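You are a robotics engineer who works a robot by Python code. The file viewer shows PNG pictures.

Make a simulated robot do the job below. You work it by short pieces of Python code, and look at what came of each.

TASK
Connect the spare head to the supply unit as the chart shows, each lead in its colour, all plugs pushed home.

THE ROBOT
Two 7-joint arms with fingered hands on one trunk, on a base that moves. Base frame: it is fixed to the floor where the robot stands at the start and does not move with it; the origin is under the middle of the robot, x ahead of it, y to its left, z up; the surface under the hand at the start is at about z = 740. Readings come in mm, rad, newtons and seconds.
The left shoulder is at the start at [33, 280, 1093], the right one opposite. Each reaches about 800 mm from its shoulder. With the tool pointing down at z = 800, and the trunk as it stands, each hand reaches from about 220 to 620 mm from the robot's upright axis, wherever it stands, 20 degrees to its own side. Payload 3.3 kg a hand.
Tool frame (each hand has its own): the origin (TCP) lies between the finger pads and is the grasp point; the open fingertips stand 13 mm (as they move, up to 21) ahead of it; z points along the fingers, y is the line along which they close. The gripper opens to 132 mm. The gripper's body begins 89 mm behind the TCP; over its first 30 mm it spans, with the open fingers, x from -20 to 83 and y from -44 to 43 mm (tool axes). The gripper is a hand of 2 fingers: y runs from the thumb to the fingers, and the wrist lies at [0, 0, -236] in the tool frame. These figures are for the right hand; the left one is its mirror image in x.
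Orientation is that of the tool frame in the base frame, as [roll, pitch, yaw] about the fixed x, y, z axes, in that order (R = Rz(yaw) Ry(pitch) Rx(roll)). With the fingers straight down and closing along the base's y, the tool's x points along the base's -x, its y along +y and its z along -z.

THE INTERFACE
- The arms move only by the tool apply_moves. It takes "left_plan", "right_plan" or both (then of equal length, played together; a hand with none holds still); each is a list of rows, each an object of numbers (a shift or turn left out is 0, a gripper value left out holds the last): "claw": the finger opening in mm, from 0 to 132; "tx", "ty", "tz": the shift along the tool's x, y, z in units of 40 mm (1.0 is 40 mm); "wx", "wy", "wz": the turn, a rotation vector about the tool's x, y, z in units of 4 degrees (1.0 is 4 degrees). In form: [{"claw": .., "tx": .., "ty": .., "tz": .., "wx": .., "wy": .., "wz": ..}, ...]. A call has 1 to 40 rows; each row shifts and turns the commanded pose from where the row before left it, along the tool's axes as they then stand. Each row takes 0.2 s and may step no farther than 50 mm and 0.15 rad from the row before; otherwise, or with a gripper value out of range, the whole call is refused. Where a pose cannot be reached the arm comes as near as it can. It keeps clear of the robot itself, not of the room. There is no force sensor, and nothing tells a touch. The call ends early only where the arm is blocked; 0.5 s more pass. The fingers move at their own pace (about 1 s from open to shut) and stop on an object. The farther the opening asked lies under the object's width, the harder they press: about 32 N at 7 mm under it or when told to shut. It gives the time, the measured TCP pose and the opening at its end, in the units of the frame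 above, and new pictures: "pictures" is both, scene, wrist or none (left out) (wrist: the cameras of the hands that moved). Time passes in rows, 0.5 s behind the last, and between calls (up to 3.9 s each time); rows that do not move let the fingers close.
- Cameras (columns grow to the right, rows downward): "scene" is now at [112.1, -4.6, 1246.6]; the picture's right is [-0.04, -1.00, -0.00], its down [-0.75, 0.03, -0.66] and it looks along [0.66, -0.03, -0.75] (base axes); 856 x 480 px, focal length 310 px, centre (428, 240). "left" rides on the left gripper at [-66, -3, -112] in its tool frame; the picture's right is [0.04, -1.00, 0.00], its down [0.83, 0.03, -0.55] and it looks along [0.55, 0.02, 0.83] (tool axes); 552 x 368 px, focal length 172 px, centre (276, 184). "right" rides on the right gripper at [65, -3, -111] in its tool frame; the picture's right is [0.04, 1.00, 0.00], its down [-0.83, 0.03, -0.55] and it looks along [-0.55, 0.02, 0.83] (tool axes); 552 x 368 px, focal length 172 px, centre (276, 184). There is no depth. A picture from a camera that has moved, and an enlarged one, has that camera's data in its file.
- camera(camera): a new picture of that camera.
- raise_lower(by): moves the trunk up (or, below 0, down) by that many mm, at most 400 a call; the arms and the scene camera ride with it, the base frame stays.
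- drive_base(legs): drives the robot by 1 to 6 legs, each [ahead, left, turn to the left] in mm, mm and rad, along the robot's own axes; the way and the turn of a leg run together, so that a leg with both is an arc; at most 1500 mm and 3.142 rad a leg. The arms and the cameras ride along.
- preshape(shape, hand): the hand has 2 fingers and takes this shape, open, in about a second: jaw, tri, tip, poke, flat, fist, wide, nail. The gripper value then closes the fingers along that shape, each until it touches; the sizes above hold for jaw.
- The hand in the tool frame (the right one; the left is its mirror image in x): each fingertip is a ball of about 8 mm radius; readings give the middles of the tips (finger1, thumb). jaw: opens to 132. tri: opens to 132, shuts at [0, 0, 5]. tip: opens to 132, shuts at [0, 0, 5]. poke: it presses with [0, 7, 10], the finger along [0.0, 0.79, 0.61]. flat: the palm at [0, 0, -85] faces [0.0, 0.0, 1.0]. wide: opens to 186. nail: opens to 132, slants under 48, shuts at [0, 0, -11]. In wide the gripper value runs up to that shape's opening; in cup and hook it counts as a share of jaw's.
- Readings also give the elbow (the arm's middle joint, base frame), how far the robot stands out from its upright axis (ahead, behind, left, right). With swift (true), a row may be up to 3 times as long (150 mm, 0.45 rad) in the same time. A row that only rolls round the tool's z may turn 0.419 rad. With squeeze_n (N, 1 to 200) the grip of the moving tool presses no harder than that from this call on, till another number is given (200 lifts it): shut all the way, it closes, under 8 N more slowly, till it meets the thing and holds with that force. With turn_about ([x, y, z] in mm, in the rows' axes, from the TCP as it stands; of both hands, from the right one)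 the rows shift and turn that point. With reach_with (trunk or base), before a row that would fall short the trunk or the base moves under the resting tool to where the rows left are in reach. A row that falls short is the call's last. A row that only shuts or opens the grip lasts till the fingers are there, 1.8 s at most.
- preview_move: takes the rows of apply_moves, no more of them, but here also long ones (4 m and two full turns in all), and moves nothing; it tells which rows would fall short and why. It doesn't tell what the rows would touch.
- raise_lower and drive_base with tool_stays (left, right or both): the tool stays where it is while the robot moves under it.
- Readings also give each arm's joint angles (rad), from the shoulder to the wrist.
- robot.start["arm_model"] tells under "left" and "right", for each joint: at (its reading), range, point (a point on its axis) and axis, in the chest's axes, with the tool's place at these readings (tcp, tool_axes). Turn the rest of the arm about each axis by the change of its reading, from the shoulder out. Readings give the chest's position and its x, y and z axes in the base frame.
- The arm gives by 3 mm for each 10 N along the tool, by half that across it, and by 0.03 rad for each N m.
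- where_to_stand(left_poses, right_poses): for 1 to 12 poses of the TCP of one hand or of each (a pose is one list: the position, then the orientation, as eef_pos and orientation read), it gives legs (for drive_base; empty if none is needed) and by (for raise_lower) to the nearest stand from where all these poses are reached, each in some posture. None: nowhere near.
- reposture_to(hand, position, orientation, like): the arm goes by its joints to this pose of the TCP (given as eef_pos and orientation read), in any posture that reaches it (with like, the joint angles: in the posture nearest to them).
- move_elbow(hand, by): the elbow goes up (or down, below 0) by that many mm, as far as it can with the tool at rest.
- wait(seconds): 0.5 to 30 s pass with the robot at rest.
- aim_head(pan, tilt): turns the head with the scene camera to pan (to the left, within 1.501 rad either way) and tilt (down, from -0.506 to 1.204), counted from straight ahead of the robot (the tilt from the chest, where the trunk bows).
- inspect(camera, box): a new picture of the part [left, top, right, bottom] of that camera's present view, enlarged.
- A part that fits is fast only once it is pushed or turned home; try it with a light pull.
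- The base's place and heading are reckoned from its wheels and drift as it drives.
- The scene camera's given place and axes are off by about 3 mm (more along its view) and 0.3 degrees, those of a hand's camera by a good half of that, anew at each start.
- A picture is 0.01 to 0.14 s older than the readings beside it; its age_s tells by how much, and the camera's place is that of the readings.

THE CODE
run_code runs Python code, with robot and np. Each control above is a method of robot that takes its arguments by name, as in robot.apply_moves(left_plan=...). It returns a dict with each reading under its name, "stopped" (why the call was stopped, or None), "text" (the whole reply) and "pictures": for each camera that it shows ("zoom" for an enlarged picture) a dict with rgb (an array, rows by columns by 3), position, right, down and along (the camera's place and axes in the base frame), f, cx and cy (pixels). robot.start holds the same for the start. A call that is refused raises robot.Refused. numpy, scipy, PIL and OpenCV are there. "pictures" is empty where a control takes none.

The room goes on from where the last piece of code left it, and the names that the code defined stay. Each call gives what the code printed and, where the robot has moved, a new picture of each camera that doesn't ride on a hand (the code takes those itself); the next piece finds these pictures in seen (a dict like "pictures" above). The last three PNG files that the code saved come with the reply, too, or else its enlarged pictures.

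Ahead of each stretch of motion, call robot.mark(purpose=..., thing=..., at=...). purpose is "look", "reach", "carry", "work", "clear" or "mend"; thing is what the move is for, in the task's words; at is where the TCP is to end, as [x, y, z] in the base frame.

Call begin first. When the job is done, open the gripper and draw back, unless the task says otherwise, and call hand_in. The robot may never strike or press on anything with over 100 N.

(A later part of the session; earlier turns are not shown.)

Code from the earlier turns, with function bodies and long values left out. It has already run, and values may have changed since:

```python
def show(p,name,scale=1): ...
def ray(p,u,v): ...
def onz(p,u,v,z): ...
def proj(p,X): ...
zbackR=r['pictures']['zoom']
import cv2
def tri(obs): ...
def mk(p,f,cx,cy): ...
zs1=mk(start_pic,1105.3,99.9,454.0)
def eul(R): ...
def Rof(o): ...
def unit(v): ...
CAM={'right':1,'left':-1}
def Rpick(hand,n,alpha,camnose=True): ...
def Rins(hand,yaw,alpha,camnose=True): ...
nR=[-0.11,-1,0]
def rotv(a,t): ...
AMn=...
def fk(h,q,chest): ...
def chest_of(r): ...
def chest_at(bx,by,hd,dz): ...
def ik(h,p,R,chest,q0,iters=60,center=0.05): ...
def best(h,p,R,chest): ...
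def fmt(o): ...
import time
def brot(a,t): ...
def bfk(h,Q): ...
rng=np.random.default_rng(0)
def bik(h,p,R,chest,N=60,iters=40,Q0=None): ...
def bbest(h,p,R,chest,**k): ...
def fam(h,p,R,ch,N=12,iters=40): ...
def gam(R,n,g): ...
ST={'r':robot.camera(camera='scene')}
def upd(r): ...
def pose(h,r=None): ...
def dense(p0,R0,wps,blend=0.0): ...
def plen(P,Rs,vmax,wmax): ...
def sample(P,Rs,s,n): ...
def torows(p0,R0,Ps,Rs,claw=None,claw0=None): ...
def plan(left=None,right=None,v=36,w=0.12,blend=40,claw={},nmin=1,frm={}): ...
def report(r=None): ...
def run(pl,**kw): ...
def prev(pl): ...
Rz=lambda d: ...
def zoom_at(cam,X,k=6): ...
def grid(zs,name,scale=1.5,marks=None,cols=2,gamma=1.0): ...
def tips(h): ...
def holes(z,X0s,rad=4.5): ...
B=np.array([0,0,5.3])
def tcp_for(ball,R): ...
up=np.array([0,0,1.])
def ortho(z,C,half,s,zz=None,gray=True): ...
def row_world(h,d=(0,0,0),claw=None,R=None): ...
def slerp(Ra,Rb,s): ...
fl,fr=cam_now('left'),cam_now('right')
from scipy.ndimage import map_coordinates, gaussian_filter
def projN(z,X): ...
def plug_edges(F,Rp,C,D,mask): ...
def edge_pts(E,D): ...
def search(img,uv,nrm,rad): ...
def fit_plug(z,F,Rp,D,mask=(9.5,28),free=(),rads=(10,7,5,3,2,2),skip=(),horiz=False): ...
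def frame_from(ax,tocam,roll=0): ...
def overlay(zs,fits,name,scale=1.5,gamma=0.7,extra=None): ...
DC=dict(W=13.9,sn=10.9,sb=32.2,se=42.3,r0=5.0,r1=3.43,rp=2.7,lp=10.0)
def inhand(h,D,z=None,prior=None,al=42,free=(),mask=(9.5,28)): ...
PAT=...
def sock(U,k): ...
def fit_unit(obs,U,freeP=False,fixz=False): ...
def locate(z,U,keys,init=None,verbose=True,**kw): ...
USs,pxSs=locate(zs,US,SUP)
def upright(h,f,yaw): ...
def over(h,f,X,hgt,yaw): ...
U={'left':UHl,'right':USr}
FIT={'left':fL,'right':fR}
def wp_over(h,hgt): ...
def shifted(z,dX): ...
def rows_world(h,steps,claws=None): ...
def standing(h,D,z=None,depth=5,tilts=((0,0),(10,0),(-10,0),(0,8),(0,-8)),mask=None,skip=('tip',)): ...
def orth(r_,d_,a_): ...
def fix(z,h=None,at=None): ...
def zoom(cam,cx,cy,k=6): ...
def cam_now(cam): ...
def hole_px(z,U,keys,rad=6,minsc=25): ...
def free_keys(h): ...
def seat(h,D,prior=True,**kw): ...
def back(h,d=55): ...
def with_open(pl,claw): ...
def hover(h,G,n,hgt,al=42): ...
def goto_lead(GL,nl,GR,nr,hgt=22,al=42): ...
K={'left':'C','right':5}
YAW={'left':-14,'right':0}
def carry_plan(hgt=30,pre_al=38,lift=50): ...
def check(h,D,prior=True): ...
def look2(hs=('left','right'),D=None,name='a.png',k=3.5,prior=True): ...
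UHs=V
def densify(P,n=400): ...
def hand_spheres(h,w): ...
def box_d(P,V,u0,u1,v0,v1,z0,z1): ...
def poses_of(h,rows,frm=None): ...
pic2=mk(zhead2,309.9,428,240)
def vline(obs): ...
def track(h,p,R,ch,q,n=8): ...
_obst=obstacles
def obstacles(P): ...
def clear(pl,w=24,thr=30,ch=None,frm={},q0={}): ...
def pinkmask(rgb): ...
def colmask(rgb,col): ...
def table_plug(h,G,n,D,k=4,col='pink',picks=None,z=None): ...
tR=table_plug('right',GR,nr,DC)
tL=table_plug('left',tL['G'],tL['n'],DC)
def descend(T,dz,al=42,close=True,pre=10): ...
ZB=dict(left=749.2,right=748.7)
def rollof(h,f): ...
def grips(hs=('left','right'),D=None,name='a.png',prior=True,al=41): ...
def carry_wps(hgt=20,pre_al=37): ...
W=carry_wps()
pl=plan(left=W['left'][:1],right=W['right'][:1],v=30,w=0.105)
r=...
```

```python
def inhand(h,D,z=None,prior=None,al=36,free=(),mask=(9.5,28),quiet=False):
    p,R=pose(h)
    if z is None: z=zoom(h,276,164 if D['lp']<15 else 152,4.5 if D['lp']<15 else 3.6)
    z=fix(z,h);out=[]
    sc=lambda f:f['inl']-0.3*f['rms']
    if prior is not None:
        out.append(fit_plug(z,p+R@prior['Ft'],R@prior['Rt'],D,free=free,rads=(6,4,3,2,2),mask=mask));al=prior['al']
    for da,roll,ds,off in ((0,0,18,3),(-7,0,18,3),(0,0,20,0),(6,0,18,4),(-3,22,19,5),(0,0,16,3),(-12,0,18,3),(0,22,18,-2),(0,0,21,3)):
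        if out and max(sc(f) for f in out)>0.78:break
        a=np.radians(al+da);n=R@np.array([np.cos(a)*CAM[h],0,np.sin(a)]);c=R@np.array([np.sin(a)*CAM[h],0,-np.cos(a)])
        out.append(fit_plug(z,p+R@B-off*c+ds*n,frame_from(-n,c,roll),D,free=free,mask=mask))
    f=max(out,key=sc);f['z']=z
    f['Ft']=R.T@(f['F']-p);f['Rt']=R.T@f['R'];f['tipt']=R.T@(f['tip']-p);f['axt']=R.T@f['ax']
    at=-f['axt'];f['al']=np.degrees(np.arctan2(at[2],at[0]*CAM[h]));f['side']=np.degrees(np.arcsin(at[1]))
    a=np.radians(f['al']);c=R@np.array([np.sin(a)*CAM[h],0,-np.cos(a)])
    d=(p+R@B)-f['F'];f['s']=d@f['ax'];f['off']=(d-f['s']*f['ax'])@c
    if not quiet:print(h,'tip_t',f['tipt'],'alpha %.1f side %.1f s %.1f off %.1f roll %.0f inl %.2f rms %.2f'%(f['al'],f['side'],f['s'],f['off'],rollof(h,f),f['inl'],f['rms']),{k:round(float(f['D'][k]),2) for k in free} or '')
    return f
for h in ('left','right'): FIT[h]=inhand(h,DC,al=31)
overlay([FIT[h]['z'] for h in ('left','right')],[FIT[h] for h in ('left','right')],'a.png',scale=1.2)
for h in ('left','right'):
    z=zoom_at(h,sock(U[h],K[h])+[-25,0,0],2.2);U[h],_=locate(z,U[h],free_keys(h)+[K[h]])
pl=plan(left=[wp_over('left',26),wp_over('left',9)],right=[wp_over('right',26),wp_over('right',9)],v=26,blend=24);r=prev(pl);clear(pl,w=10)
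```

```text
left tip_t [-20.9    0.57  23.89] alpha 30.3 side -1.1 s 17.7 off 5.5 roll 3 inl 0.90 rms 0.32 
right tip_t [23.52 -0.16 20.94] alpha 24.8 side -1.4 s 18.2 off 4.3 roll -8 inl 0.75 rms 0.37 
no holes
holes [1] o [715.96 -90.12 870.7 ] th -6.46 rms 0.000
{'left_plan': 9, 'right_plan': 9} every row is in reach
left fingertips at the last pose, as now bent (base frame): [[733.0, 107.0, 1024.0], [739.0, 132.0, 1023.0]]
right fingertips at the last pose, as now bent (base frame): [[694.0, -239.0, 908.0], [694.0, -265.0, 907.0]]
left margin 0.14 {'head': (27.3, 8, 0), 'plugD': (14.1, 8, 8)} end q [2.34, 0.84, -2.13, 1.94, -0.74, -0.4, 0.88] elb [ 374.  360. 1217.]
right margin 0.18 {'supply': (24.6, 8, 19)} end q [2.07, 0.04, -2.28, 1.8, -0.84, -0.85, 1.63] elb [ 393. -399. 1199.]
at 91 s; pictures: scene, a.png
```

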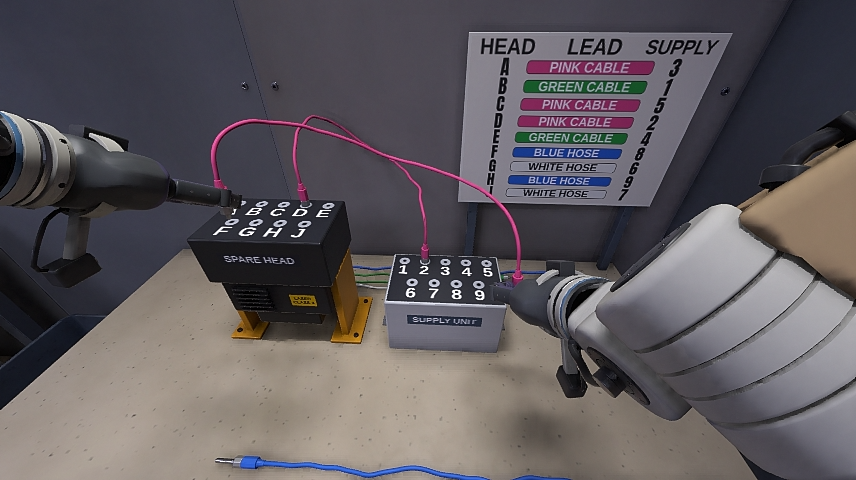

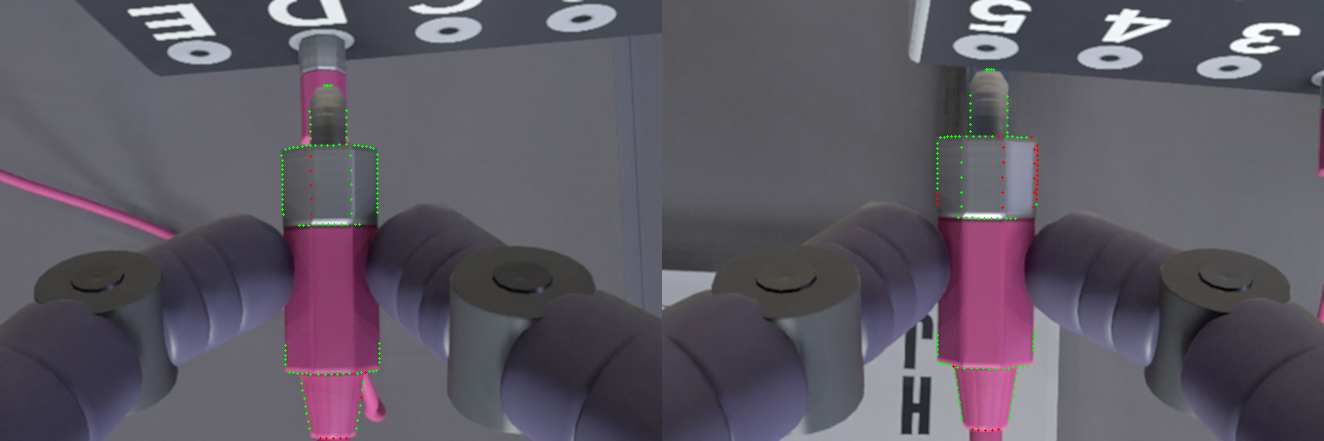

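```python
def hole_px(z,U,keys,rad=6,minsc=22):
    Hh,Ww=z['rgb'].shape[:2];ks=[]
    for k in keys:
        X=sock(U,k)
        if (X-z['position'])@z['along']<20: continue
        uv=projN(z,X+np.array([[7,0,0],[-7,0,0],[0,7,0],[0,-7,0.]]))
        if (uv>0).all() and (uv[:,0]<Ww).all() and (uv[:,1]<Hh).all():ks.append(k)
    H=holes(z,{k:sock(U,k) for k in ks},rad=rad)
    return {k:proj(z,X) for k,(X,sc,dm) in H.items() if sc>minsc and abs(dm-(6.6 if PAT[k][1]==0 else 7.5))<1.2},H
def blob_holes(z,V,keys,win=16):
    """picture-space search: dark spot ringed by light, nearest to the prediction"""
    g=cv2.GaussianBlur(cv2.cvtColor(z['rgb'],cv2.COLOR_RGB2GRAY).astype(np.float32),(0,0),0.7);out={};Hh,Ww=g.shape
    a=np.linspace(0,2*np.pi,24,endpoint=False);cir=np.c_[np.cos(a),np.sin(a),0*a]
    for k in keys:
        X=sock(V,k)
        if (X-z['position'])@z['along']<20:continue
        c=projN(z,X);inn=np.vstack([projN(z,X+cir*1.8),c])-c;ring=projN(z,X+cir*6.8)-c;outer=projN(z,X+cir[[5,6,7,17,18,19]]*13)-c
        o=np.arange(-win,win+0.1,1.);OX,OY=np.meshgrid(o,o);C=np.c_[OX.ravel(),OY.ravel()]+c
        smp=lambda P:map_coordinates(g,[C[:,None,1]+P[None,:,1]-0.5,C[:,None,0]+P[None,:,0]-0.5],order=1,cval=np.nan)
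        rg=np.log(np.percentile(smp(ring),25,axis=1)+8);sc=(rg-np.log(smp(inn).mean(1)+8))+0.5*(rg-np.log(np.median(smp(outer),axis=1)+8));sc[np.isnan(sc)]=-9
        i=sc.argmax()
        if sc[i]>0.55:
            w=np.clip(sc-(sc[i]*0.75),0,None)*(np.linalg.norm(C-C[i],axis=1)<8);out[k]=(C*w[:,None]).sum(0)/w.sum()
    return out
def locate(z,U,keys,init=None,verbose=True,win=16,**kw):
    V=U;px=init or blob_holes(z,V,keys,win)
    def rfit(px,V):
        px=dict(px)
        while True:
            W,rms=fit_unit([(z,px)],V,fixz=len(px)<3)
            e={k:np.linalg.norm(proj(z,sock(W,k))-uv)*np.linalg.norm(sock(W,k)-z['position'])/z['f'] for k,uv in px.items()}
            k=max(e,key=e.get)
            if e[k]<0.7 or len(px)<=3:return W,rms,px
            px.pop(k)
    if len(px)==0:print('no holes');return V,px
    V,rms,px=rfit(px,V)
    p2,H=hole_px(z,V,keys,rad=2.5)
    if len(p2)>=max(3,len(px)-1):
        V2,r2,p2=rfit(p2,V)
        if r2<max(rms*1.5,0.12):V,rms,px=V2,r2,p2
    if verbose:print('holes',list(px),'o',V['o'],'th %.2f rms %.3f'%(np.degrees(V['th']),rms))
    return V,px
for h in ('left','right'):
    z=zoom_at(h,sock(U[h],K[h])+[-25,0,0],2.5);U[h],_=locate(z,U[h],free_keys(h)+[K[h]])
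    FIT[h]=inhand(h,DC,prior=FIT[h])
pl=plan(left=[wp_over('left',26),wp_over('left',9)],right=[wp_over('right',26),wp_over('right',9)],v=26,blend=24);r=prev(pl)
if 'short' not in r['text']:
    r=run(pl,squeeze_n=12);d=look2()
```

```text
holes ['A', 'B', 'F', 'G', 'H', 'J', 'C'] o [752.56 199.66 990.28] th -6.09 rms 0.029
left tip_t [-20.9    0.57  23.89] alpha 30.3 side -1.1 s 17.7 off 5.5 roll 3 inl 0.90 rms 0.32 
holes [1, 3, 4, 7, 8, 9] o [719.31 -88.31 869.48] th -6.40 rms 0.046
right tip_t [23.52 -0.15 20.95] alpha 24.9 side -1.4 s 18.2 off 4.3 roll -7 inl 0.74 rms 0.36 
{'left_plan': 9, 'right_plan': 9} every row is in reach
left fingertips at the last pose, as now bent (base frame): [[734.0, 107.0, 1026.0], [741.0, 133.0, 1025.0]]
right fingertips at the last pose, as now bent (base frame): [[697.0, -238.0, 907.0], [697.0, -264.0, 906.0]]
left [732.5, 121.0, 1028.5] [3.099, -1.036, -0.209] w 8.2 q [2.28, 0.88, -2.01, 1.95, -0.82, -0.41, 0.86] elb [374.3, 361.6, 1204.1]
right [692.6, -250.1, 907.9] [3.078, 1.139, 3.08] w 9.2 q [2.03, 0.08, -2.2, 1.8, -0.9, -0.88, 1.59] elb [395.2, -412.5, 1190.0]
t 93.7 base [119.5, -98.3, -0.105] chest [137.4, -99.3, 1090.6] stopped None
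["left joints allow a turn about the tool's z of: [4.014, -2.269]", "right joints allow a turn about the tool's z of: [4.887, -4.887]"]
left tip_t [-20.83   0.47  24.01] alpha 26.8 side -0.1 s 17.3 off 7.3 roll 20 inl 0.89 rms 0.29 
holes ['A', 'B', 'E', 'G', 'H', 'C'] o [749.19 198.24 989.53] th -6.31 rms 0.105
left tip minus hole [ 1.7  -0.29  8.83] tilt deg [4.   0.18]
right tip_t [26.96 -0.58 15.13] alpha 14.2 side -1.4 s 18.9 off 2.9 roll -14 inl 0.76 rms 0.28 
holes [3, 4, 9, 5] o [717.16 -88.33 870.15] th -6.45 rms 0.097
right tip minus hole [-3.9  -0.6   6.93] tilt deg [10.48 -0.1 ]
at 95 s; pictures: scene, a.png
```

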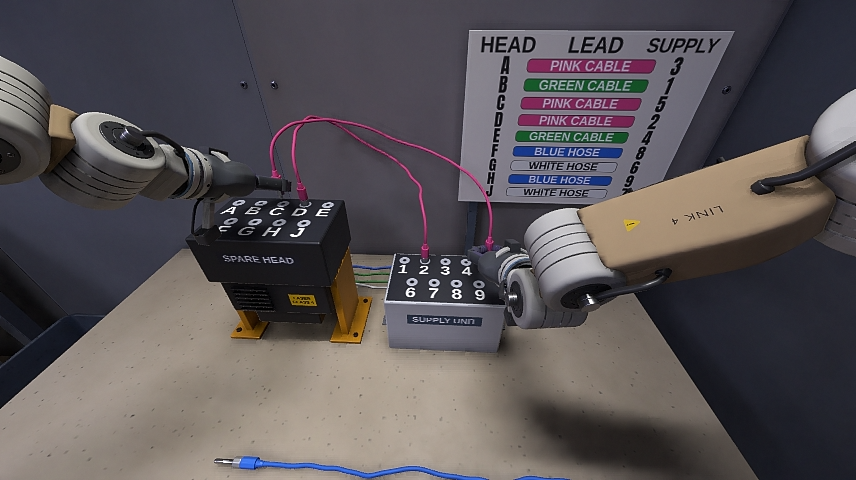

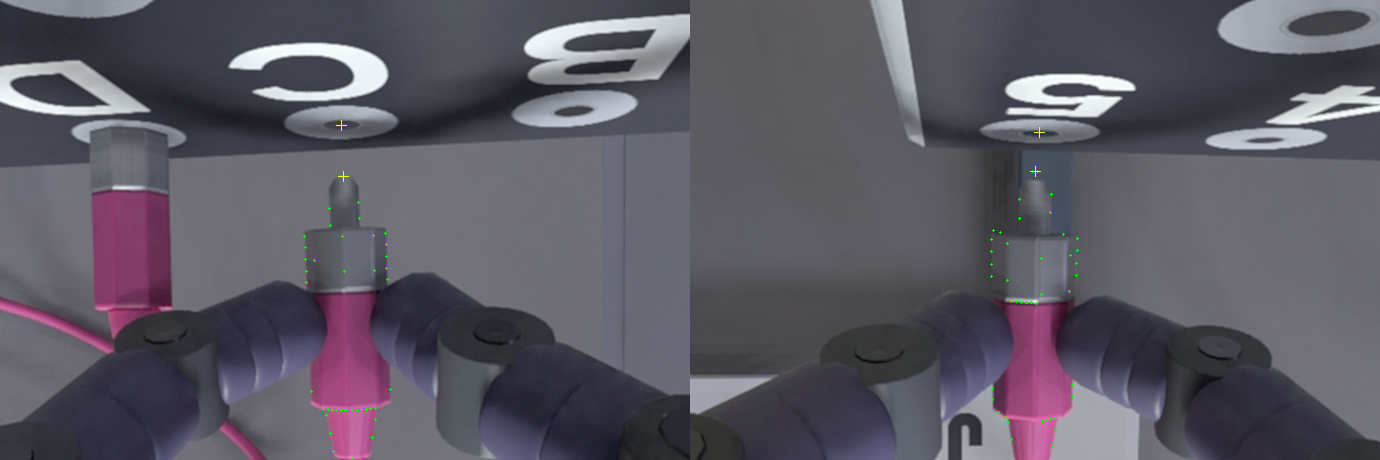

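```python
def refit(h,D,als,rolls=(0,15,22,30),offs=(3,6),ss=(18,),mask=(9.5,28),z=None):
    p,R=pose(h);z=z or zoom(h,276,166 if D['lp']<15 else 152,5 if D['lp']<15 else 3.8);out=[]
    for al in als:
        for roll in rolls:
            for off in offs:
                for ds in ss:
                    a=np.radians(al);n=R@np.array([np.cos(a)*CAM[h],0,np.sin(a)]);c=R@np.array([np.sin(a)*CAM[h],0,-np.cos(a)])
                    out.append(fit_plug(z,p+R@B-off*c+ds*n,frame_from(-n,c,roll),D,mask=mask,rads=(7,5,3,2,2)))
    out.sort(key=lambda f:-(f['inl']-0.3*f['rms']))
    for f in out[:4]:print('   ',R.T@(f['tip']-p),np.degrees(f['ax'][:2]),'%.2f %.2f'%(f['inl'],f['rms']))
    f=out[0];return inhand(h,D,z=z,prior=dict(Ft=R.T@(f['F']-p),Rt=R.T@f['R'],al=als[0]),mask=mask)
t=time.time()
FIT['right']=refit('right',DC,(12,20));FIT['left']=refit('left',DC,(26,),rolls=(15,22,30));print(time.time()-t)
overlay([FIT[h]['z'] for h in ('left','right')],[FIT[h] for h in ('left','right')],'a.png',scale=1.5)
for h in ('left','right'):
    z=zoom_at(h,sock(U[h],K[h])+[-15,0,0],1.8);U[h],_=locate(z,U[h],free_keys(h)+[K[h]]);print(FIT[h]['tip']-sock(U[h],K[h]))
print(robot.camera(camera='scene')['text'][:100])
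```

```text
[24.12 -0.81 20.22] [5.23 0.25] 0.73 0.29
    [24.12 -0.81 20.22] [5.23 0.25] 0.73 0.30
    [24.12 -0.81 20.22] [5.23 0.25] 0.73 0.30
    [24.12 -0.81 20.22] [5.23 0.25] 0.73 0.30
right tip_t [24.12 -0.81 20.22] alpha 19.5 side -1.8 s 18.0 off 6.0 roll -17 inl 0.73 rms 0.30 
    [-20.75   0.4   24.2 ] [4.3  0.01] 0.91 0.34
    [-20.75   0.4   24.2 ] [4.3  0.01] 0.91 0.34
    [-20.75   0.4   24.2 ] [4.3  0.01] 0.90 0.33
    [-20.75   0.4   24.2 ] [4.3  0.01] 0.90 0.33
left tip_t [-20.75   0.4   24.2 ] alpha 26.4 side -0.2 s 17.3 off 7.7 roll 21 inl 0.90 rms 0.33 
4.504371404647827
holes ['A', 'B', 'E', 'G', 'H', 'J', 'C'] o [749.19 198.27 989.54] th -6.29 rms 0.092
[ 1.87 -0.3   8.79]
holes [3, 4, 9, 5] o [718.   -88.04 869.96] th -6.46 rms 0.097
[ 1.12 -1.16  7.57]
taken
at 95 s; pictures: a.png
```

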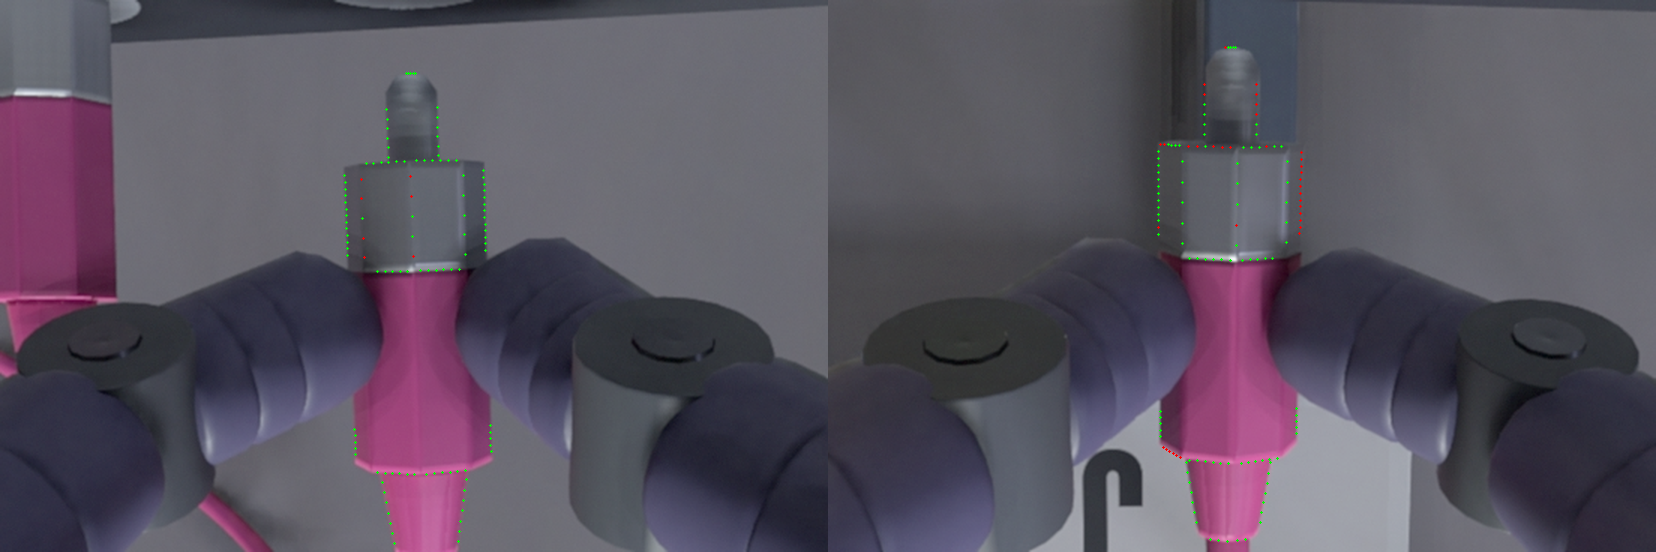

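```python
def enter_rows(h,d,depth):
    """take out the sideways offset on the way down, then go straight in"""
    d=np.array(d,float);h0=d[2];first=max(h0-2.0,0.5)
    st=[(-d[0]*0.65,-d[1]*0.65,-first*0.5),(-d[0]*0.35,-d[1]*0.35,-first*0.5)];rest=h0-first+depth;n=max(2,int(np.ceil(rest/4)))
    return rows_world(h,st+[(0,0,-rest/n)]*n)
robot.mark(purpose='work',thing='pink cable',at=(pose('right')[0]-[0,0,13]).tolist())
r=run(dict(left_plan=enter_rows('left',(1.7,-0.3,8.8),5.8),right_plan=enter_rows('right',(0.5,-0.9,7.6),5.8)))
d=look2()
```

```text
left [732.0, 120.4, 1014.5] [3.098, -1.038, -0.21] w 7.2 q [2.26, 0.88, -2.05, 1.97, -0.78, -0.45, 0.86] elb [377.0, 365.2, 1203.0]
right [693.0, -249.3, 894.8] [3.078, 1.139, 3.08] w 0.0 q [1.96, 0.1, -2.16, 1.78, -0.9, -0.93, 1.53] elb [400.3, -418.2, 1170.3]
t 96.7 base [119.5, -98.3, -0.105] chest [137.5, -100.0, 1091.6] stopped None
["left joints allow a turn about the tool's z of: [4.014, -2.269]", "right joints allow a turn about the tool's z of: [4.887, -4.887]"]
left tip_t [-20.38  -0.07  19.66] alpha 19.0 side -2.2 s 14.2 off 7.0 roll -5 inl 0.51 rms 0.34 
holes ['A', 'B', 'E', 'G', 'H', 'J'] o [750.5  197.67 991.33] th -6.49 rms 0.097
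left tip minus hole [-3.08  1.05 -4.36] tilt deg [10.88 -3.73]
right tip_t [20.99 -0.9  28.47] alpha 20.5 side -1.6 s 18.1 off 14.3 roll 4 inl 0.45 rms 0.30 
holes [3, 4, 9] o [720.48 -87.7  869.43] th -6.83 rms 0.101
right tip minus hole [ 8.85 -0.93 -5.61] tilt deg [4.16 0.06]
at 98 s; pictures: scene, a.png
```

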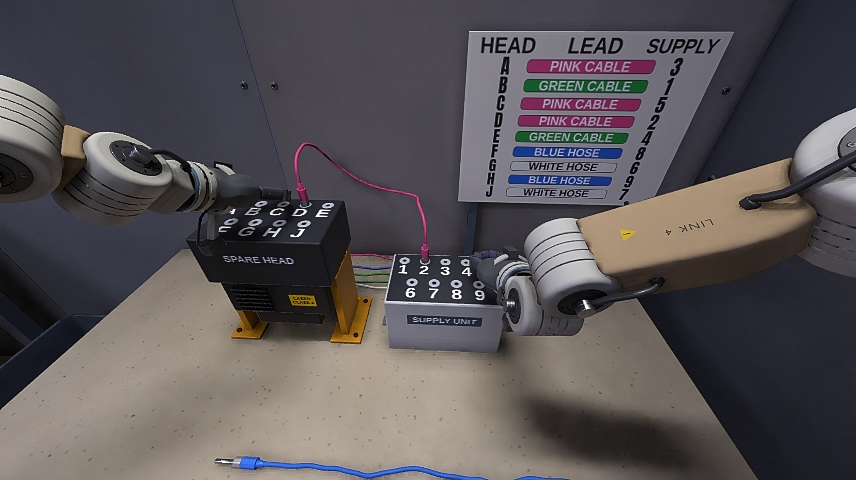

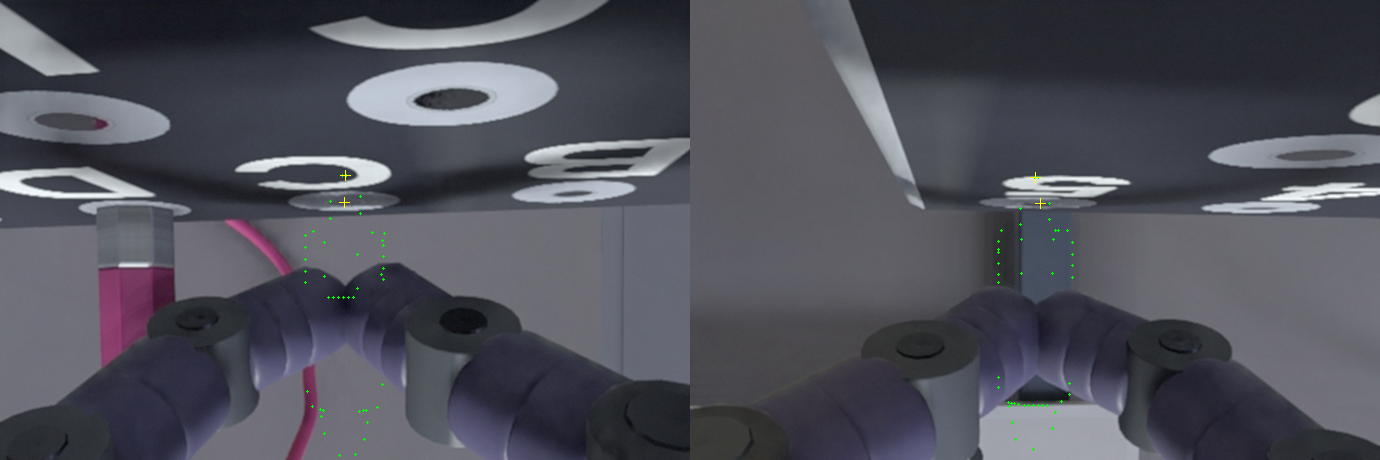

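```python
grid([zoom('scene',400,260,4)],'a.png',gamma=0.8)
grid([cam_now('left'),cam_now('right')],'b.png',gamma=0.75,scale=1.2)
# can the left hand alone serve both units?
for st in ((119,-98,-6,0),(125,-180,-6,0),(120,-150,-20,0),(120,-200,-20,0),(120,-100,-30,0)):
    ch=chest_at(*st);print(st)
    for al in (45,):
        for k in (1,3,5,9,6):
            print('  ',k,[f"{yw}:{fam('left',sock(USs,k)+up*22,Rins('left',yw,al),ch,N=8)[2]:.2f}" for yw in (-6,-20,-35,-50)])
        for k in 'AEF':
            print('  ',k,[f"{yw}:{fam('left',sock(UHs,k)+up*22,Rins('left',yw,al),ch,N=8)[2]:.2f}" for yw in (5,-6,-20)])
```

```text
(119, -98, -6, 0)
   1 ['-6:0.38', '-20:0.52', '-35:0.65', '-50:0.74']
   3 ['-6:0.13', '-20:0.33', '-35:0.49', '-50:0.58']
   5 ['-6:-0.92', '-20:0.00', '-35:0.19', '-50:0.29']
   9 ['-6:-0.56', '-20:0.14', '-35:0.33', '-50:0.47']
   6 ['-6:0.30', '-20:0.46', '-35:0.60', '-50:0.71']
   A ['5:0.35', '-6:0.42', '-20:0.48']
   E ['5:0.34', '-6:0.41', '-20:0.49']
   F ['5:0.28', '-6:0.34', '-20:0.41']
(125, -180, -6, 0)
   1 ['-6:0.42', '-20:0.55', '-35:0.67', '-50:0.74']
   3 ['-6:0.37', '-20:0.51', '-35:0.64', '-50:0.73']
   5 ['-6:0.13', '-20:0.33', '-35:0.51', '-50:0.61']
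   9 ['-6:0.16', '-20:0.37', '-35:0.56', '-50:0.69']
   6 ['-6:0.37', '-20:0.48', '-35:0.53', '-50:0.63']
   A ['5:0.35', '-6:0.40', '-20:0.45']
   E ['5:0.33', '-6:0.40', '-20:0.48']
   F ['5:0.25', '-6:0.30', '-20:0.35']
(120, -150, -20, 0)
   1 ['-6:0.31', '-20:0.43', '-35:0.54', '-50:0.64']
   3 ['-6:0.31', '-20:0.42', '-35:0.56', '-50:0.67']
   5 ['-6:0.27', '-20:0.39', '-35:0.54', '-50:0.66']
   9 ['-6:0.25', '-20:0.35', '-35:0.48', '-50:0.54']
   6 ['-6:0.27', '-20:0.28', '-35:0.28', '-50:0.36']
   A ['5:0.07', '-6:0.11', '-20:0.15']
   E ['5:0.19', '-6:0.22', '-20:0.28']
   F ['5:-0.32', '-6:-0.57', '-20:-0.08']
(120, -200, -20, 0)
   1 ['-6:0.31', '-20:0.44', '-35:0.49', '-50:0.62']
   3 ['-6:0.31', '-20:0.42', '-35:0.55', '-50:0.63']
   5 ['-6:0.30', '-20:0.41', '-35:0.54', '-50:0.66']
   9 ['-6:0.28', '-20:0.36', '-35:0.39', '-50:0.42']
   6 ['-6:0.23', '-20:0.18', '-35:0.22', '-50:0.32']
   A ['5:0.03', '-6:0.07', '-20:0.10']
   E ['5:0.15', '-6:0.18', '-20:0.23']
   F ['5:-1.39', '-6:-0.75', '-20:0.16']
(120, -100, -30, 0)
   1 ['-6:0.24', '-20:0.33', '-35:0.39', '-50:0.47']
   3 ['-6:0.26', '-20:0.34', '-35:0.47', '-50:0.58']
   5 ['-6:0.23', '-20:0.34', '-35:0.47', '-50:0.61']
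   9 ['-6:0.23', '-20:0.30', '-35:0.40', '-50:0.46']
   6 ['-6:0.22', '-20:0.19', '-35:0.16', '-50:0.22']
   A ['5:-1.02', '-6:-1.54', '-20:-0.12']
   E ['5:0.09', '-6:0.10', '-20:0.12']
   F ['5:-2.80', '-6:-3.09', '-20:0.24']
at 98 s; pictures: a.png, b.png
```

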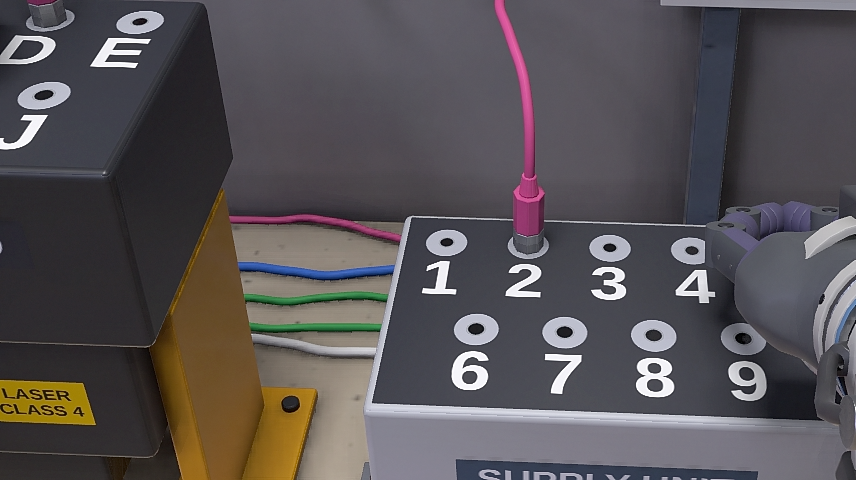

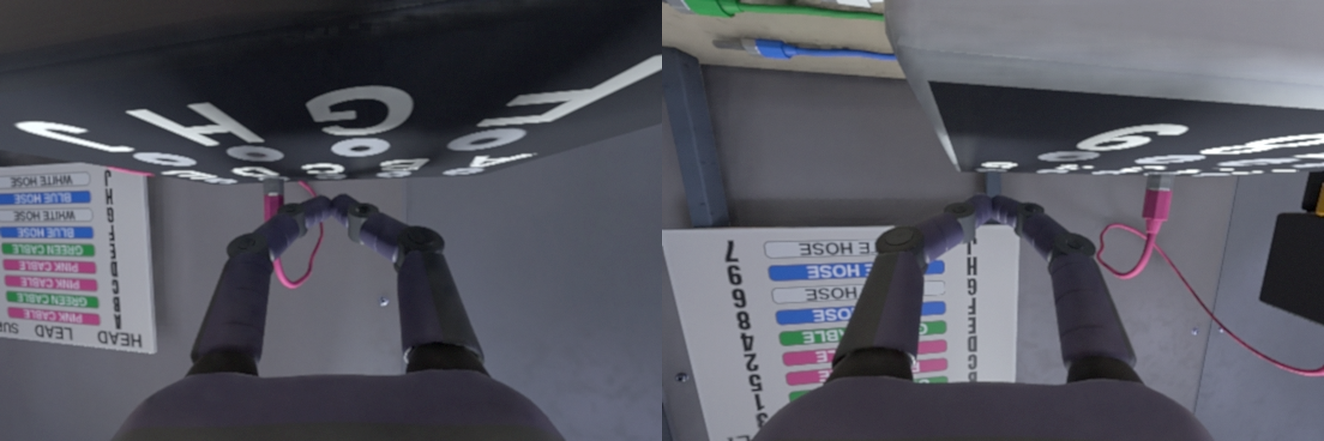

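```python
def obstacles(P):
    o=_obst(P);o['rwall']=box_d(P,U['right'],607,900,-400,1500,0,2500);o['panel']=box_d(P,U['right'],570,900,600,2500,0,2500);o['wall']=box_d(P,U['right'],-900,900,-400,-175,0,2500);return o
def arm_clear(h,q,ch,w=24):
    p,R,J,A=fk(h,q,ch);S=hand_spheres(h,w)[2:];S=S[S[:,2]<-40]
    P=np.vstack([p+S[:,:3]@R.T,[J[4],(J[4]+J[3])/2,J[3],(J[3]+J[1])/2,J[1]]]);rad=np.r_[S[:,3],50,48,62,55,70]
    o={k:(d-rad).min() for k,d in obstacles(P).items()};k=min(o,key=o.get);return o[k],k
def study(h,p,R,ch,N=40,famonly=True):
    if famonly:
        Q0=np.array([1.9,0.3,-2.1,1.5,-1.0,0.1,0.])+rng.normal(size=(N,7))*np.array([.5,.5,.4,.4,.3,.5,.8]);Q0=np.clip(Q0,*AMn[h]['rng'].T)
        Q,err,mg,P=bik(h,p,R,ch,Q0=Q0,iters=30)
    else: Q,err,mg,P=bik(h,p,R,ch,N=N)
    best=None
    for i in np.where(err<2)[0]:
        c,k=arm_clear(h,Q[i],ch);s=min(mg[i],c/200)
        if best is None or s>best[0]:best=(s,mg[i],c,k,Q[i],P[i][3])
    return '--' if best is None else f"m{best[1]:.2f} c{best[2]:.0f}{best[3]} q{best[4].round(1).tolist()} e{best[5].round().tolist()}"
Rn=lambda h,n,al=0:Rpick(h,n,al)
for st in ((119,-98,-6,0),(119,-98,-6,120),(125,-20,-6,0),(120,-60,10,60),(130,60,-6,0)):
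    ch=chest_at(*st);print(st)
    for nm,p in dict(p3=[315,-517,739],bl=[361,-507,739],wh=[288,-183,739]).items():print('  ',nm,study('right',np.array(p,float),Rn('right',nR),ch))
print('back')
for st in ((125,-120,25,-60),(125,-150,35,-60),(125,-100,45,-60),(125,-170,50,-60),(125,-120,65,-60)):
    ch=chest_at(*st);print(st)
    for nm,p in dict(white=[733,-368,739],g1=[744,-478,739],g2=[789,-330,739],blue=[801,-490,739],pink=[850,-260,739]).items():print('  ',nm,study('right',np.array(p,float),Rn('right',nR),ch))
```

```text
(119, -98, -6, 0)
   p3 m0.14 c-89rwall q[1.9, 1.3, -2.2, 2.4, -1.3, -0.2, -0.6] e[194.0, -664.0, 1105.0]
   bl m0.24 c-69rwall q[1.9, 1.1, -2.2, 2.2, -1.2, -0.1, -0.5] e[239.0, -648.0, 1116.0]
   wh m0.16 c39table q[1.8, -0.2, -2.0, 2.3, -1.1, -0.1, 0.9] e[407.0, -315.0, 1137.0]
(119, -98, -6, 120)
   p3 m0.48 c-77rwall q[1.2, 1.2, -1.9, 2.0, -1.0, -0.4, -0.8] e[210.0, -653.0, 1152.0]
   bl m0.46 c-56rwall q[1.3, 1.1, -1.9, 1.9, -1.0, -0.3, -0.8] e[251.0, -637.0, 1152.0]
   wh m0.23 c39table q[1.3, -0.2, -2.1, 1.9, -1.2, -0.4, 0.5] e[398.0, -334.0, 1119.0]
(125, -20, -6, 0)
   p3 m0.10 c-27rwall q[1.9, 1.5, -2.1, 2.1, -1.4, -0.1, -1.0] e[137.0, -594.0, 1089.0]
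   bl m0.18 c-15rwall q[1.9, 1.4, -2.2, 2.0, -1.3, -0.1, -0.9] e[188.0, -588.0, 1104.0]
   wh --
(120, -60, 10, 60)
   p3 m0.22 c-37rwall q[0.5, 1.8, -1.4, 2.3, -0.6, -0.3, -1.0] e[234.0, -616.0, 1202.0]
   bl m0.30 c-39rwall q[0.9, 1.7, -1.5, 2.2, -0.9, -0.3, -0.9] e[244.0, -619.0, 1164.0]
   wh m0.06 c39table q[1.6, -0.1, -2.2, 2.5, -1.1, -0.5, 1.2] e[472.0, -218.0, 1122.0]
(130, 60, -6, 0)
   p3 m0.14 c32panel q[1.0, 1.6, -1.2, 1.8, -1.3, -0.0, -1.4] e[121.0, -514.0, 1094.0]
   bl m0.15 c39table q[1.9, 1.4, -2.1, 1.7, -1.3, -0.0, -1.3] e[168.0, -513.0, 1096.0]
   wh --
back
(125, -120, 25, -60)
   white m0.22 c39table q[2.0, 0.8, -2.3, 1.2, -1.2, 0.4, -0.7] e[548.0, -449.0, 1089.0]
   g1 m0.16 c39table q[2.0, 0.9, -2.3, 0.9, -1.3, 0.4, -1.1] e[538.0, -480.0, 1074.0]
   g2 m0.04 c20wall q[1.8, 0.4, -2.5, 0.5, -1.2, 0.8, -0.8] e[566.0, -337.0, 1053.0]
   blue --
   pink --
(125, -150, 35, -60)
   white m0.14 c39table q[2.1, 1.1, -2.3, 1.5, -1.3, 0.2, -0.5] e[572.0, -487.0, 1085.0]
   g1 m0.04 c39table q[2.2, 1.3, -2.3, 1.2, -1.4, 0.2, -1.0] e[549.0, -530.0, 1068.0]
   g2 m0.16 c20wall q[1.9, 0.8, -2.2, 1.0, -1.3, 0.4, -0.7] e[599.0, -407.0, 1077.0]
   blue m0.04 c-11wall q[1.8, 0.9, -2.3, 0.3, -1.4, 0.6, -1.4] e[600.0, -421.0, 1040.0]
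   pink --
(125, -100, 45, -60)
   white --
   g1 m0.54 c39table q[0.2, 2.0, -0.9, 1.4, -0.9, 0.5, -0.9] e[548.0, -465.0, 1127.0]
   g2 m0.48 c20wall q[-0.5, 2.1, -0.1, 1.4, -0.9, 0.5, -0.5] e[600.0, -380.0, 1135.0]
   blue m0.59 c-11wall q[-0.5, 2.0, -0.5, 1.0, -0.7, 0.8, -0.8] e[592.0, -415.0, 1108.0]
   pink m0.11 c-32wall q[1.8, 0.9, -2.3, 0.6, -1.4, 0.6, -1.0] e[639.0, -276.0, 1056.0]
(125, -170, 50, -60)
   white m0.00 c39table q[0.7, 1.7, -0.7, 1.7, -1.5, 0.1, -0.5] e[588.0, -506.0, 1064.0]
   g1 m0.38 c39table q[0.6, 2.0, -1.0, 1.6, -1.1, 0.3, -0.8] e[556.0, -524.0, 1119.0]
   g2 m0.00 c20wall q[2.2, 1.4, -2.3, 1.4, -1.5, 0.1, -0.6] e[625.0, -447.0, 1062.0]
   blue m0.00 c-11wall q[0.2, 1.7, -0.4, 1.0, -1.5, 0.2, -1.2] e[599.0, -492.0, 1059.0]
   pink m0.00 c-32wall q[2.0, 0.9, -2.6, 0.9, -1.2, 0.6, -0.6] e[650.0, -327.0, 1084.0]
(125, -120, 65, -60)
   white m0.29 c39table q[0.8, 2.3, -1.5, 1.8, -0.8, 0.3, -0.6] e[563.0, -408.0, 1159.0]
   g1 m0.32 c39table q[0.7, 2.2, -1.9, 1.5, -0.5, 0.6, -0.8] e[572.0, -400.0, 1160.0]
   g2 m0.47 c20wall q[0.7, 2.1, -1.3, 1.6, -0.9, 0.4, -0.6] e[606.0, -377.0, 1137.0]
   blue m0.52 c-11wall q[0.7, 2.1, -1.8, 1.1, -0.7, 0.8, -1.0] e[608.0, -388.0, 1115.0]
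   pink m0.15 c-32wall q[0.4, 1.8, -0.7, 1.1, -1.3, 0.3, -0.8] e[657.0, -323.0, 1080.0]
at 98 s; pictures: none, as the robot has not moved
```

```python
sc=cam_now('scene');fr_=fix(fr,'right',at=(np.array([561.1,-175.7,963.9]),Rof([3.135,0.833,-2.885])))
def uv_(X):
    S_=USs;th=S_['th'];uu=np.array([np.sin(th),-np.cos(th),0]);vv=np.array([-np.cos(th),-np.sin(th),0]);D=np.array(X)-S_['o'];return np.array([D@uu,D@vv,X[2]])
def xy_(u,v,z):
    S_=USs;th=S_['th'];uu=np.array([np.sin(th),-np.cos(th),0]);vv=np.array([-np.cos(th),-np.sin(th),0]);X=S_['o']+u*uu+v*vv;X[2]=z;return X
X,e=tri([(sc,458.5,201),(fr_,(1160-828)/1.5,276/1.5),(pic2,396,288)]);print('chart BL',X,e,uv_(X))
X,e=tri([(sc,470,30),(pic2,392,166)]);print('chart TL',X,e,uv_(X))
X,e=tri([(sc,734,31),(pic2,549,164)]);print('chart TR',X,e,uv_(X))
z=zoom('scene',400,260,4)
for nm,(u,v,zz) in dict(edge=(380,222,740),pinkL=(235,219,742.5),pinkM=(310,217,742.5),pinkR=(400,237,742.5),blue=(320,275,743),g2=(320,299,742.5),g1=(320,328,742.5),white=(320,350,743)).items(): print(nm,uv_(onz(z,u,v,zz)))
for nm,p in dict(white=[732,-401,747],g1=[744.6,-493,747],g2=[791,-344,747],blue=[800.7,-522,747]).items():print(nm,'tip',uv_(np.array(p)+[-2,0,0]))
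print('post',uv_(onz(zbackR,0,0,740)) if 0 else '', uv_(onz(zs1,808,190,740)), 'table back edge',uv_(onz(zs1,700,165,740)),uv_(onz(zs1,80,143,740)))
```

```text
chart BL [ 851.76 -214.23  929.56] [3.4407692581158855, 7.1805101359648775, 3.753141570766676] [ 111.03 -144.46  929.56]
chart TL [ 846.26 -210.13 1244.68] [0.8237816764470066, 0.8237816764475502] [ 107.55 -138.55 1244.68]
chart TR [ 779.99 -603.44 1244.92] [1.3294696615571766, 1.3294696615568098] [ 505.72 -115.19 1244.92]
edge [ -69.79 -174.49  740.  ]
pinkL [-167.1 -169.6  742.5]
pinkM [-117.11 -174.33  742.5 ]
pinkR [ -53.47 -156.34  742.5 ]
blue [ -98.75 -115.38  743.  ]
g2 [-94.54 -93.57 742.5 ]
g1 [-89.52 -67.88 742.5 ]
white [-85.75 -48.81 743.  ]
white tip [309.87 -43.6  747.  ]
g1 tip [399.97 -66.07 747.  ]
g2 tip [246.83 -96.1  747.  ]
blue tip [ 422.73 -124.98  747.  ]
post  [ 486.3  -145.86  740.  ] table back edge [ 412.5  -175.28  740.  ] [ -84.43 -175.73  740.  ]
at 98 s; pictures: 368_zoom.png
```

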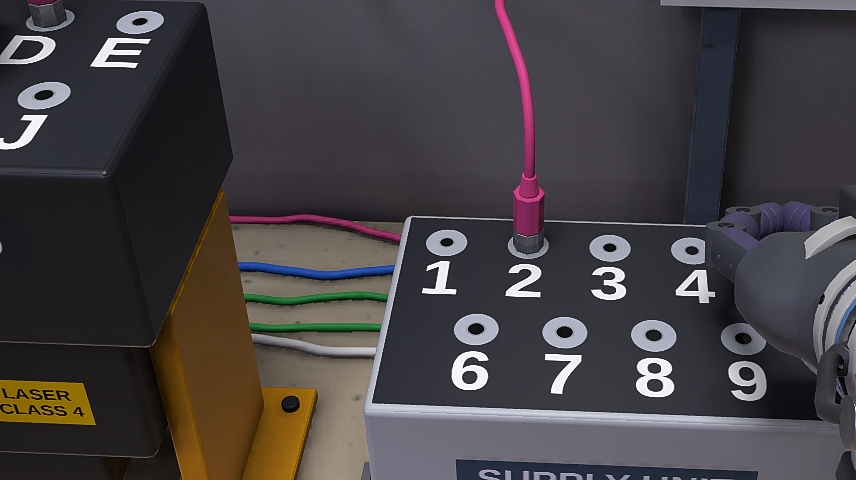

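```python
_o2=obstacles
def obstacles(P):
    o=_o2(P);o['chart']=box_d(P,U['right'],105,520,-185,-142,928,1246);o['post']=np.minimum(box_d(P,U['right'],125,155,-185,-146,740,930),box_d(P,U['right'],472,502,-185,-146,740,930));return o
U['right']=dict(U['right'],o=np.array([718.,-88.6,869.8]),th=np.radians(-6.3));U['left']=dict(U['left'],o=np.array([750.8,198.6,989.6]),th=np.radians(-6.3))
for st in ((119.5,-98,22,0),(119.5,-98,28,0),(119.5,-98,34,0),(122,-130,28,0),(122,-130,36,0),(119.5,-98,28,-50)):
    ch=chest_at(*st);print(st)
    for nm,p in dict(white=[734,-364,739],g1=[745,-475,739],g2=[789,-326,739]).items():print('  ',nm,study('right',np.array(p,float),Rn('right',nR),ch))
pL,RL0=pose('left');pR,RR0=pose('right')
RV=Rpick('right',nR,0);RT=Rins('left',-20,48)
wl=[(pL+[-60,0,35],RL0),([590,130,1070],slerp(RL0,RT,0.6)),([545,130,1030],RT)]
wr=[(pR+[-55,-15,40],RR0),([620,-330,940],slerp(RR0,RV,0.5)),([625,-400,890],RV)]
pl=plan(left=wl,right=wr,v=32,w=0.125,blend=40);r=prev(pl);clear(pl,w=5,thr=60)
```

```text
(119.5, -98, 22, 0)
   white m0.20 c39table q[1.7, 0.7, -2.0, 0.9, -1.3, 0.3, -0.9] e[541.0, -414.0, 1092.0]
   g1 m0.22 c21chart q[1.7, 0.7, -2.3, 0.5, -1.2, 0.6, -1.2] e[538.0, -423.0, 1079.0]
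   g2 --
(119.5, -98, 28, 0)
   white m0.28 c39table q[1.8, 0.9, -2.2, 1.2, -1.2, 0.3, -0.7] e[553.0, -437.0, 1108.0]
   g1 m0.26 c21chart q[1.7, 1.0, -2.2, 0.8, -1.2, 0.4, -1.1] e[544.0, -459.0, 1095.0]
   g2 m0.20 c-7chart q[1.7, 0.6, -2.4, 0.5, -1.1, 0.7, -0.9] e[574.0, -328.0, 1079.0]
(119.5, -98, 34, 0)
   white m0.24 c39table q[1.8, 1.2, -2.1, 1.3, -1.2, 0.2, -0.7] e[561.0, -451.0, 1106.0]
   g1 m0.16 c21chart q[1.7, 1.3, -2.0, 0.9, -1.3, 0.2, -1.2] e[547.0, -475.0, 1089.0]
   g2 m0.28 c-7chart q[1.7, 0.9, -2.2, 0.8, -1.2, 0.4, -0.8] e[592.0, -367.0, 1097.0]
(122, -130, 28, 0)
   white m0.29 c39table q[1.8, 0.9, -2.2, 1.2, -1.2, 0.3, -0.6] e[562.0, -453.0, 1111.0]
   g1 m0.26 c21chart q[1.8, 1.0, -2.2, 0.9, -1.2, 0.3, -1.0] e[547.0, -490.0, 1100.0]
   g2 m0.23 c-7chart q[1.7, 0.5, -2.3, 0.5, -1.1, 0.6, -0.8] e[576.0, -345.0, 1080.0]
(122, -130, 36, 0)
   white m0.24 c39table q[1.9, 1.2, -2.1, 1.4, -1.2, 0.1, -0.6] e[574.0, -471.0, 1107.0]
   g1 m0.11 c21chart q[1.6, 1.4, -1.8, 1.1, -1.4, 0.1, -1.1] e[550.0, -509.0, 1085.0]
   g2 m0.02 c-7chart q[0.8, 0.4, 0.7, 1.2, -0.5, -2.0, -2.7] e[536.0, -320.0, 902.0]
(119.5, -98, 28, -50)
   white m0.20 c39table q[2.0, 0.9, -2.3, 1.2, -1.3, 0.3, -0.7] e[548.0, -440.0, 1090.0]
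   g1 m0.15 c21chart q[1.9, 1.0, -2.3, 0.9, -1.3, 0.4, -1.2] e[540.0, -463.0, 1075.0]
   g2 m0.18 c-7chart q[1.8, 0.6, -2.4, 0.6, -1.2, 0.7, -0.9] e[574.0, -334.0, 1063.0]
{'left_plan': 18, 'right_plan': 18} every row is in reach
left fingertips at the last pose, as now bent (base frame): [[546.0, 124.0, 1024.0], [549.0, 136.0, 1025.0]]
right fingertips at the last pose, as now bent (base frame): [[620.0, -400.0, 886.0], [631.0, -401.0, 887.0]]
left margin 0.04 {'head': (15.7, 0, 0), 'plugD': (15.8, 0, 8)} end q [2.7, 0.99, -1.93, 2.47, -1.22, 0.09, 1.28] elb [ 305.  395. 1245.]
right margin 0.05 {'supply': (20.9, 0, 0), 'rwall': (46.4, 8, 23)} end q [2.07, 0.04, -2.51, 0.82, -1.15, 0.93, -0.79] elb [ 397. -403. 1194.]
at 98 s; pictures: scene
```

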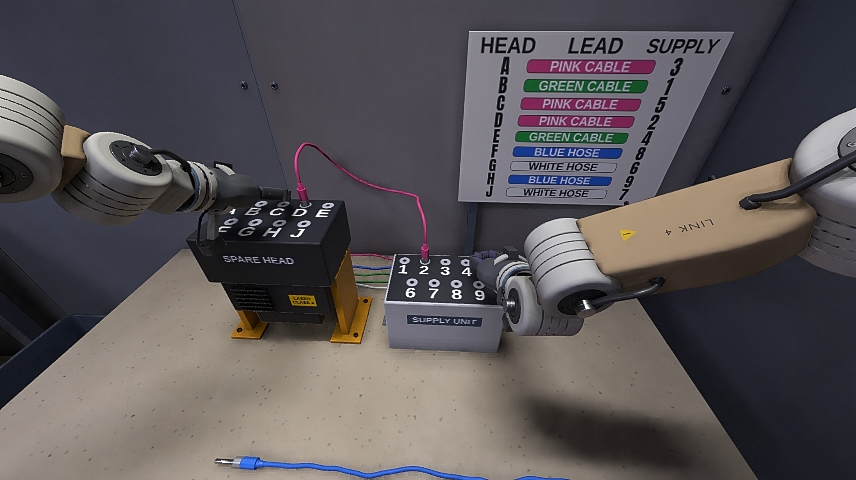

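```python
wl=[(pL+[-60,0,35],RL0),([590,105,1050],slerp(RL0,RT,0.6)),([530,30,930],RT)]
pl=plan(left=wl,right=wr,v=32,w=0.125,blend=40,claw=dict(left=26));r=prev(pl);clear(pl,w=20,thr=40)
if 'short' not in r['text']:
    robot.mark(purpose='mend',thing='pink cable',at=[625,-400,890])
    r=run(pl,squeeze_n=200)
    r=upd(robot.preshape(shape='nail',hand='right'))
    a=cam_now('right');grid([a],'a.png',gamma=0.7,scale=2)
```

```text
{'left_plan': 18, 'right_plan': 18} left hand would fall short: row 14, 15, 17 (row 14: joint 3, 4 at its end (1 is at the shoulder); short by 7.0 mm and 0.0 rad; the last pose is in reach with the trunk moved by -100.0 mm; with reach_with the robot looks for a place from which the rows are in reach)
left fingertips at the last pose, as now bent (base frame): [[531.0, 24.0, 924.0], [534.0, 36.0, 925.0]]
right fingertips at the last pose, as now bent (base frame): [[620.0, -400.0, 886.0], [631.0, -401.0, 887.0]]
left margin -0.31 {'head': (16.6, 0, 0), 'plugD': (10.3, 0, 8)} end q [2.79, 0.11, -2.56, 2.51, -0.45, -0.45, 1.76] elb [ 325.  179. 1347.]
right margin 0.05 {'supply': (20.7, 0, 0)} end q [2.07, 0.04, -2.51, 0.82, -1.15, 0.93, -0.79] elb [ 397. -403. 1194.]
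at 98 s; pictures: scene
```

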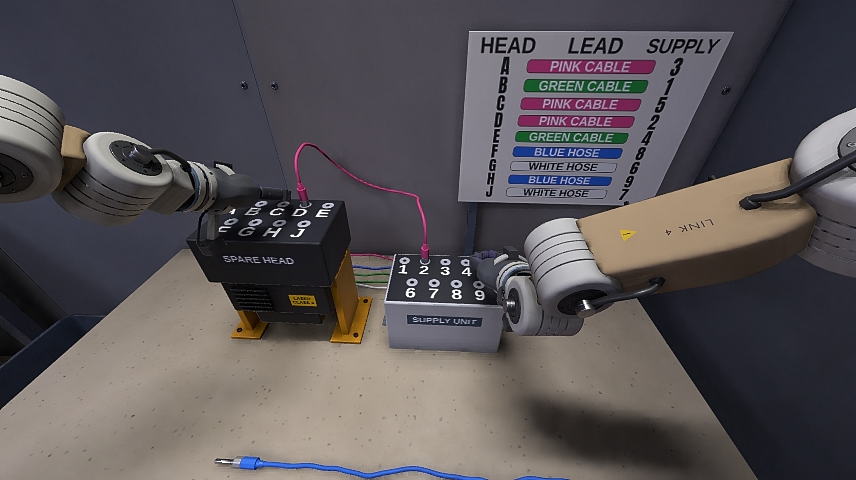

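```python
ch=chest_of(ST['r'])
for p in ([520,-100,772],[520,-170,772],[500,-220,772],[540,-60,860],[560,-150,1000],[540,-200,960],[580,-120,980]):
    print(p,[f"{yw}:{fam('left',np.array(p,float),Rins('left',yw,48),ch,N=8)[2]:.2f}" for yw in (-15,-30,-45,-60)])
def Rhelp(yaw,pitch,roll):
    """right hand: z toward yaw, pitch below the level; roll 0 = pin to the right, 90 = pin down"""
    y,p=np.radians(yaw),np.radians(pitch);z=np.array([np.cos(y)*np.cos(p),np.sin(y)*np.cos(p),-np.sin(p)]);x=np.array([np.sin(y),-np.cos(y),0])
    R=np.column_stack([x,np.cross(z,x),z]);return R@rotv([0,0,1.],np.radians(roll))
print(Rhelp(0,0,90)[:,0])
for p in ([560,-150,985],[540,-200,945],[580,-120,965]):
    print('helper',p,[f"{yw}:{study('right',np.array(p,float),Rhelp(yw,0,90),ch)}" for yw in (45,60)])
for p in ([520,-230,1350],[520,-170,1350]):
    for pit in (0,30):print('hang',p,pit,[f"{yw}:{study('right',np.array(p,float),Rhelp(yw,pit,0),ch)}" for yw in (0,30)])
```

```text
[520, -100, 772] ['-15:0.10', '-30:0.35', '-45:0.37', '-60:0.42']
[520, -170, 772] ['-15:0.00', '-30:0.23', '-45:0.53', '-60:0.59']
[500, -220, 772] ['-15:-0.82', '-30:0.08', '-45:0.34', '-60:0.52']
[540, -60, 860] ['-15:0.26', '-30:0.20', '-45:0.22', '-60:0.30']
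[560, -150, 1000] ['-15:0.25', '-30:0.44', '-45:0.55', '-60:0.61']
[540, -200, 960] ['-15:0.05', '-30:0.24', '-45:0.43', '-60:0.58']
[580, -120, 980] ['-15:0.34', '-30:0.48', '-45:0.53', '-60:0.60']
[ 0. -0. -1.]
helper [560, -150, 985] ['45:m0.27 c49rwall q[0.7, 0.6, -0.9, 2.2, -0.2, -0.5, -0.7] e[268.0, -538.0, 892.0]', '60:m0.45 c23rwall q[0.8, 0.7, -0.9, 2.1, -0.3, -0.1, -0.5] e[285.0, -566.0, 935.0]']
helper [540, -200, 945] ['45:m0.25 c20rwall q[0.4, 0.7, -0.7, 2.3, -0.2, -0.3, -0.8] e[199.0, -559.0, 874.0]', '60:m0.44 c4rwall q[0.5, 0.8, -0.6, 2.1, -0.4, 0.1, -0.6] e[226.0, -579.0, 903.0]']
helper [580, -120, 965] ['45:m0.41 c69rwall q[0.8, 0.5, -1.1, 2.1, 0.0, -0.5, -0.7] e[294.0, -521.0, 900.0]', '60:m0.58 c51rwall q[0.9, 0.6, -1.0, 1.9, -0.2, -0.1, -0.5] e[305.0, -540.0, 928.0]']
hang [520, -230, 1350] 0 ['0:--', '30:m0.42 c15rwall q[2.5, 0.7, -1.3, 2.1, -1.0, -0.3, -0.5] e[244.0, -570.0, 1279.0]']
hang [520, -230, 1350] 30 ['0:--', '30:m0.12 c96rwall q[2.8, 0.4, -1.6, 1.4, -1.2, 0.5, -0.8] e[212.0, -484.0, 1351.0]']
hang [520, -170, 1350] 0 ['0:--', '30:m0.38 c66rwall q[2.6, 0.5, -1.3, 2.0, -1.1, -0.3, -0.4] e[258.0, -520.0, 1311.0]']
hang [520, -170, 1350] 30 ['0:--', '30:m0.15 c144rwall q[2.8, 0.3, -1.4, 1.3, -1.3, 0.4, -0.8] e[230.0, -438.0, 1358.0]']
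at 98 s; pictures: none, as the robot has not moved
```

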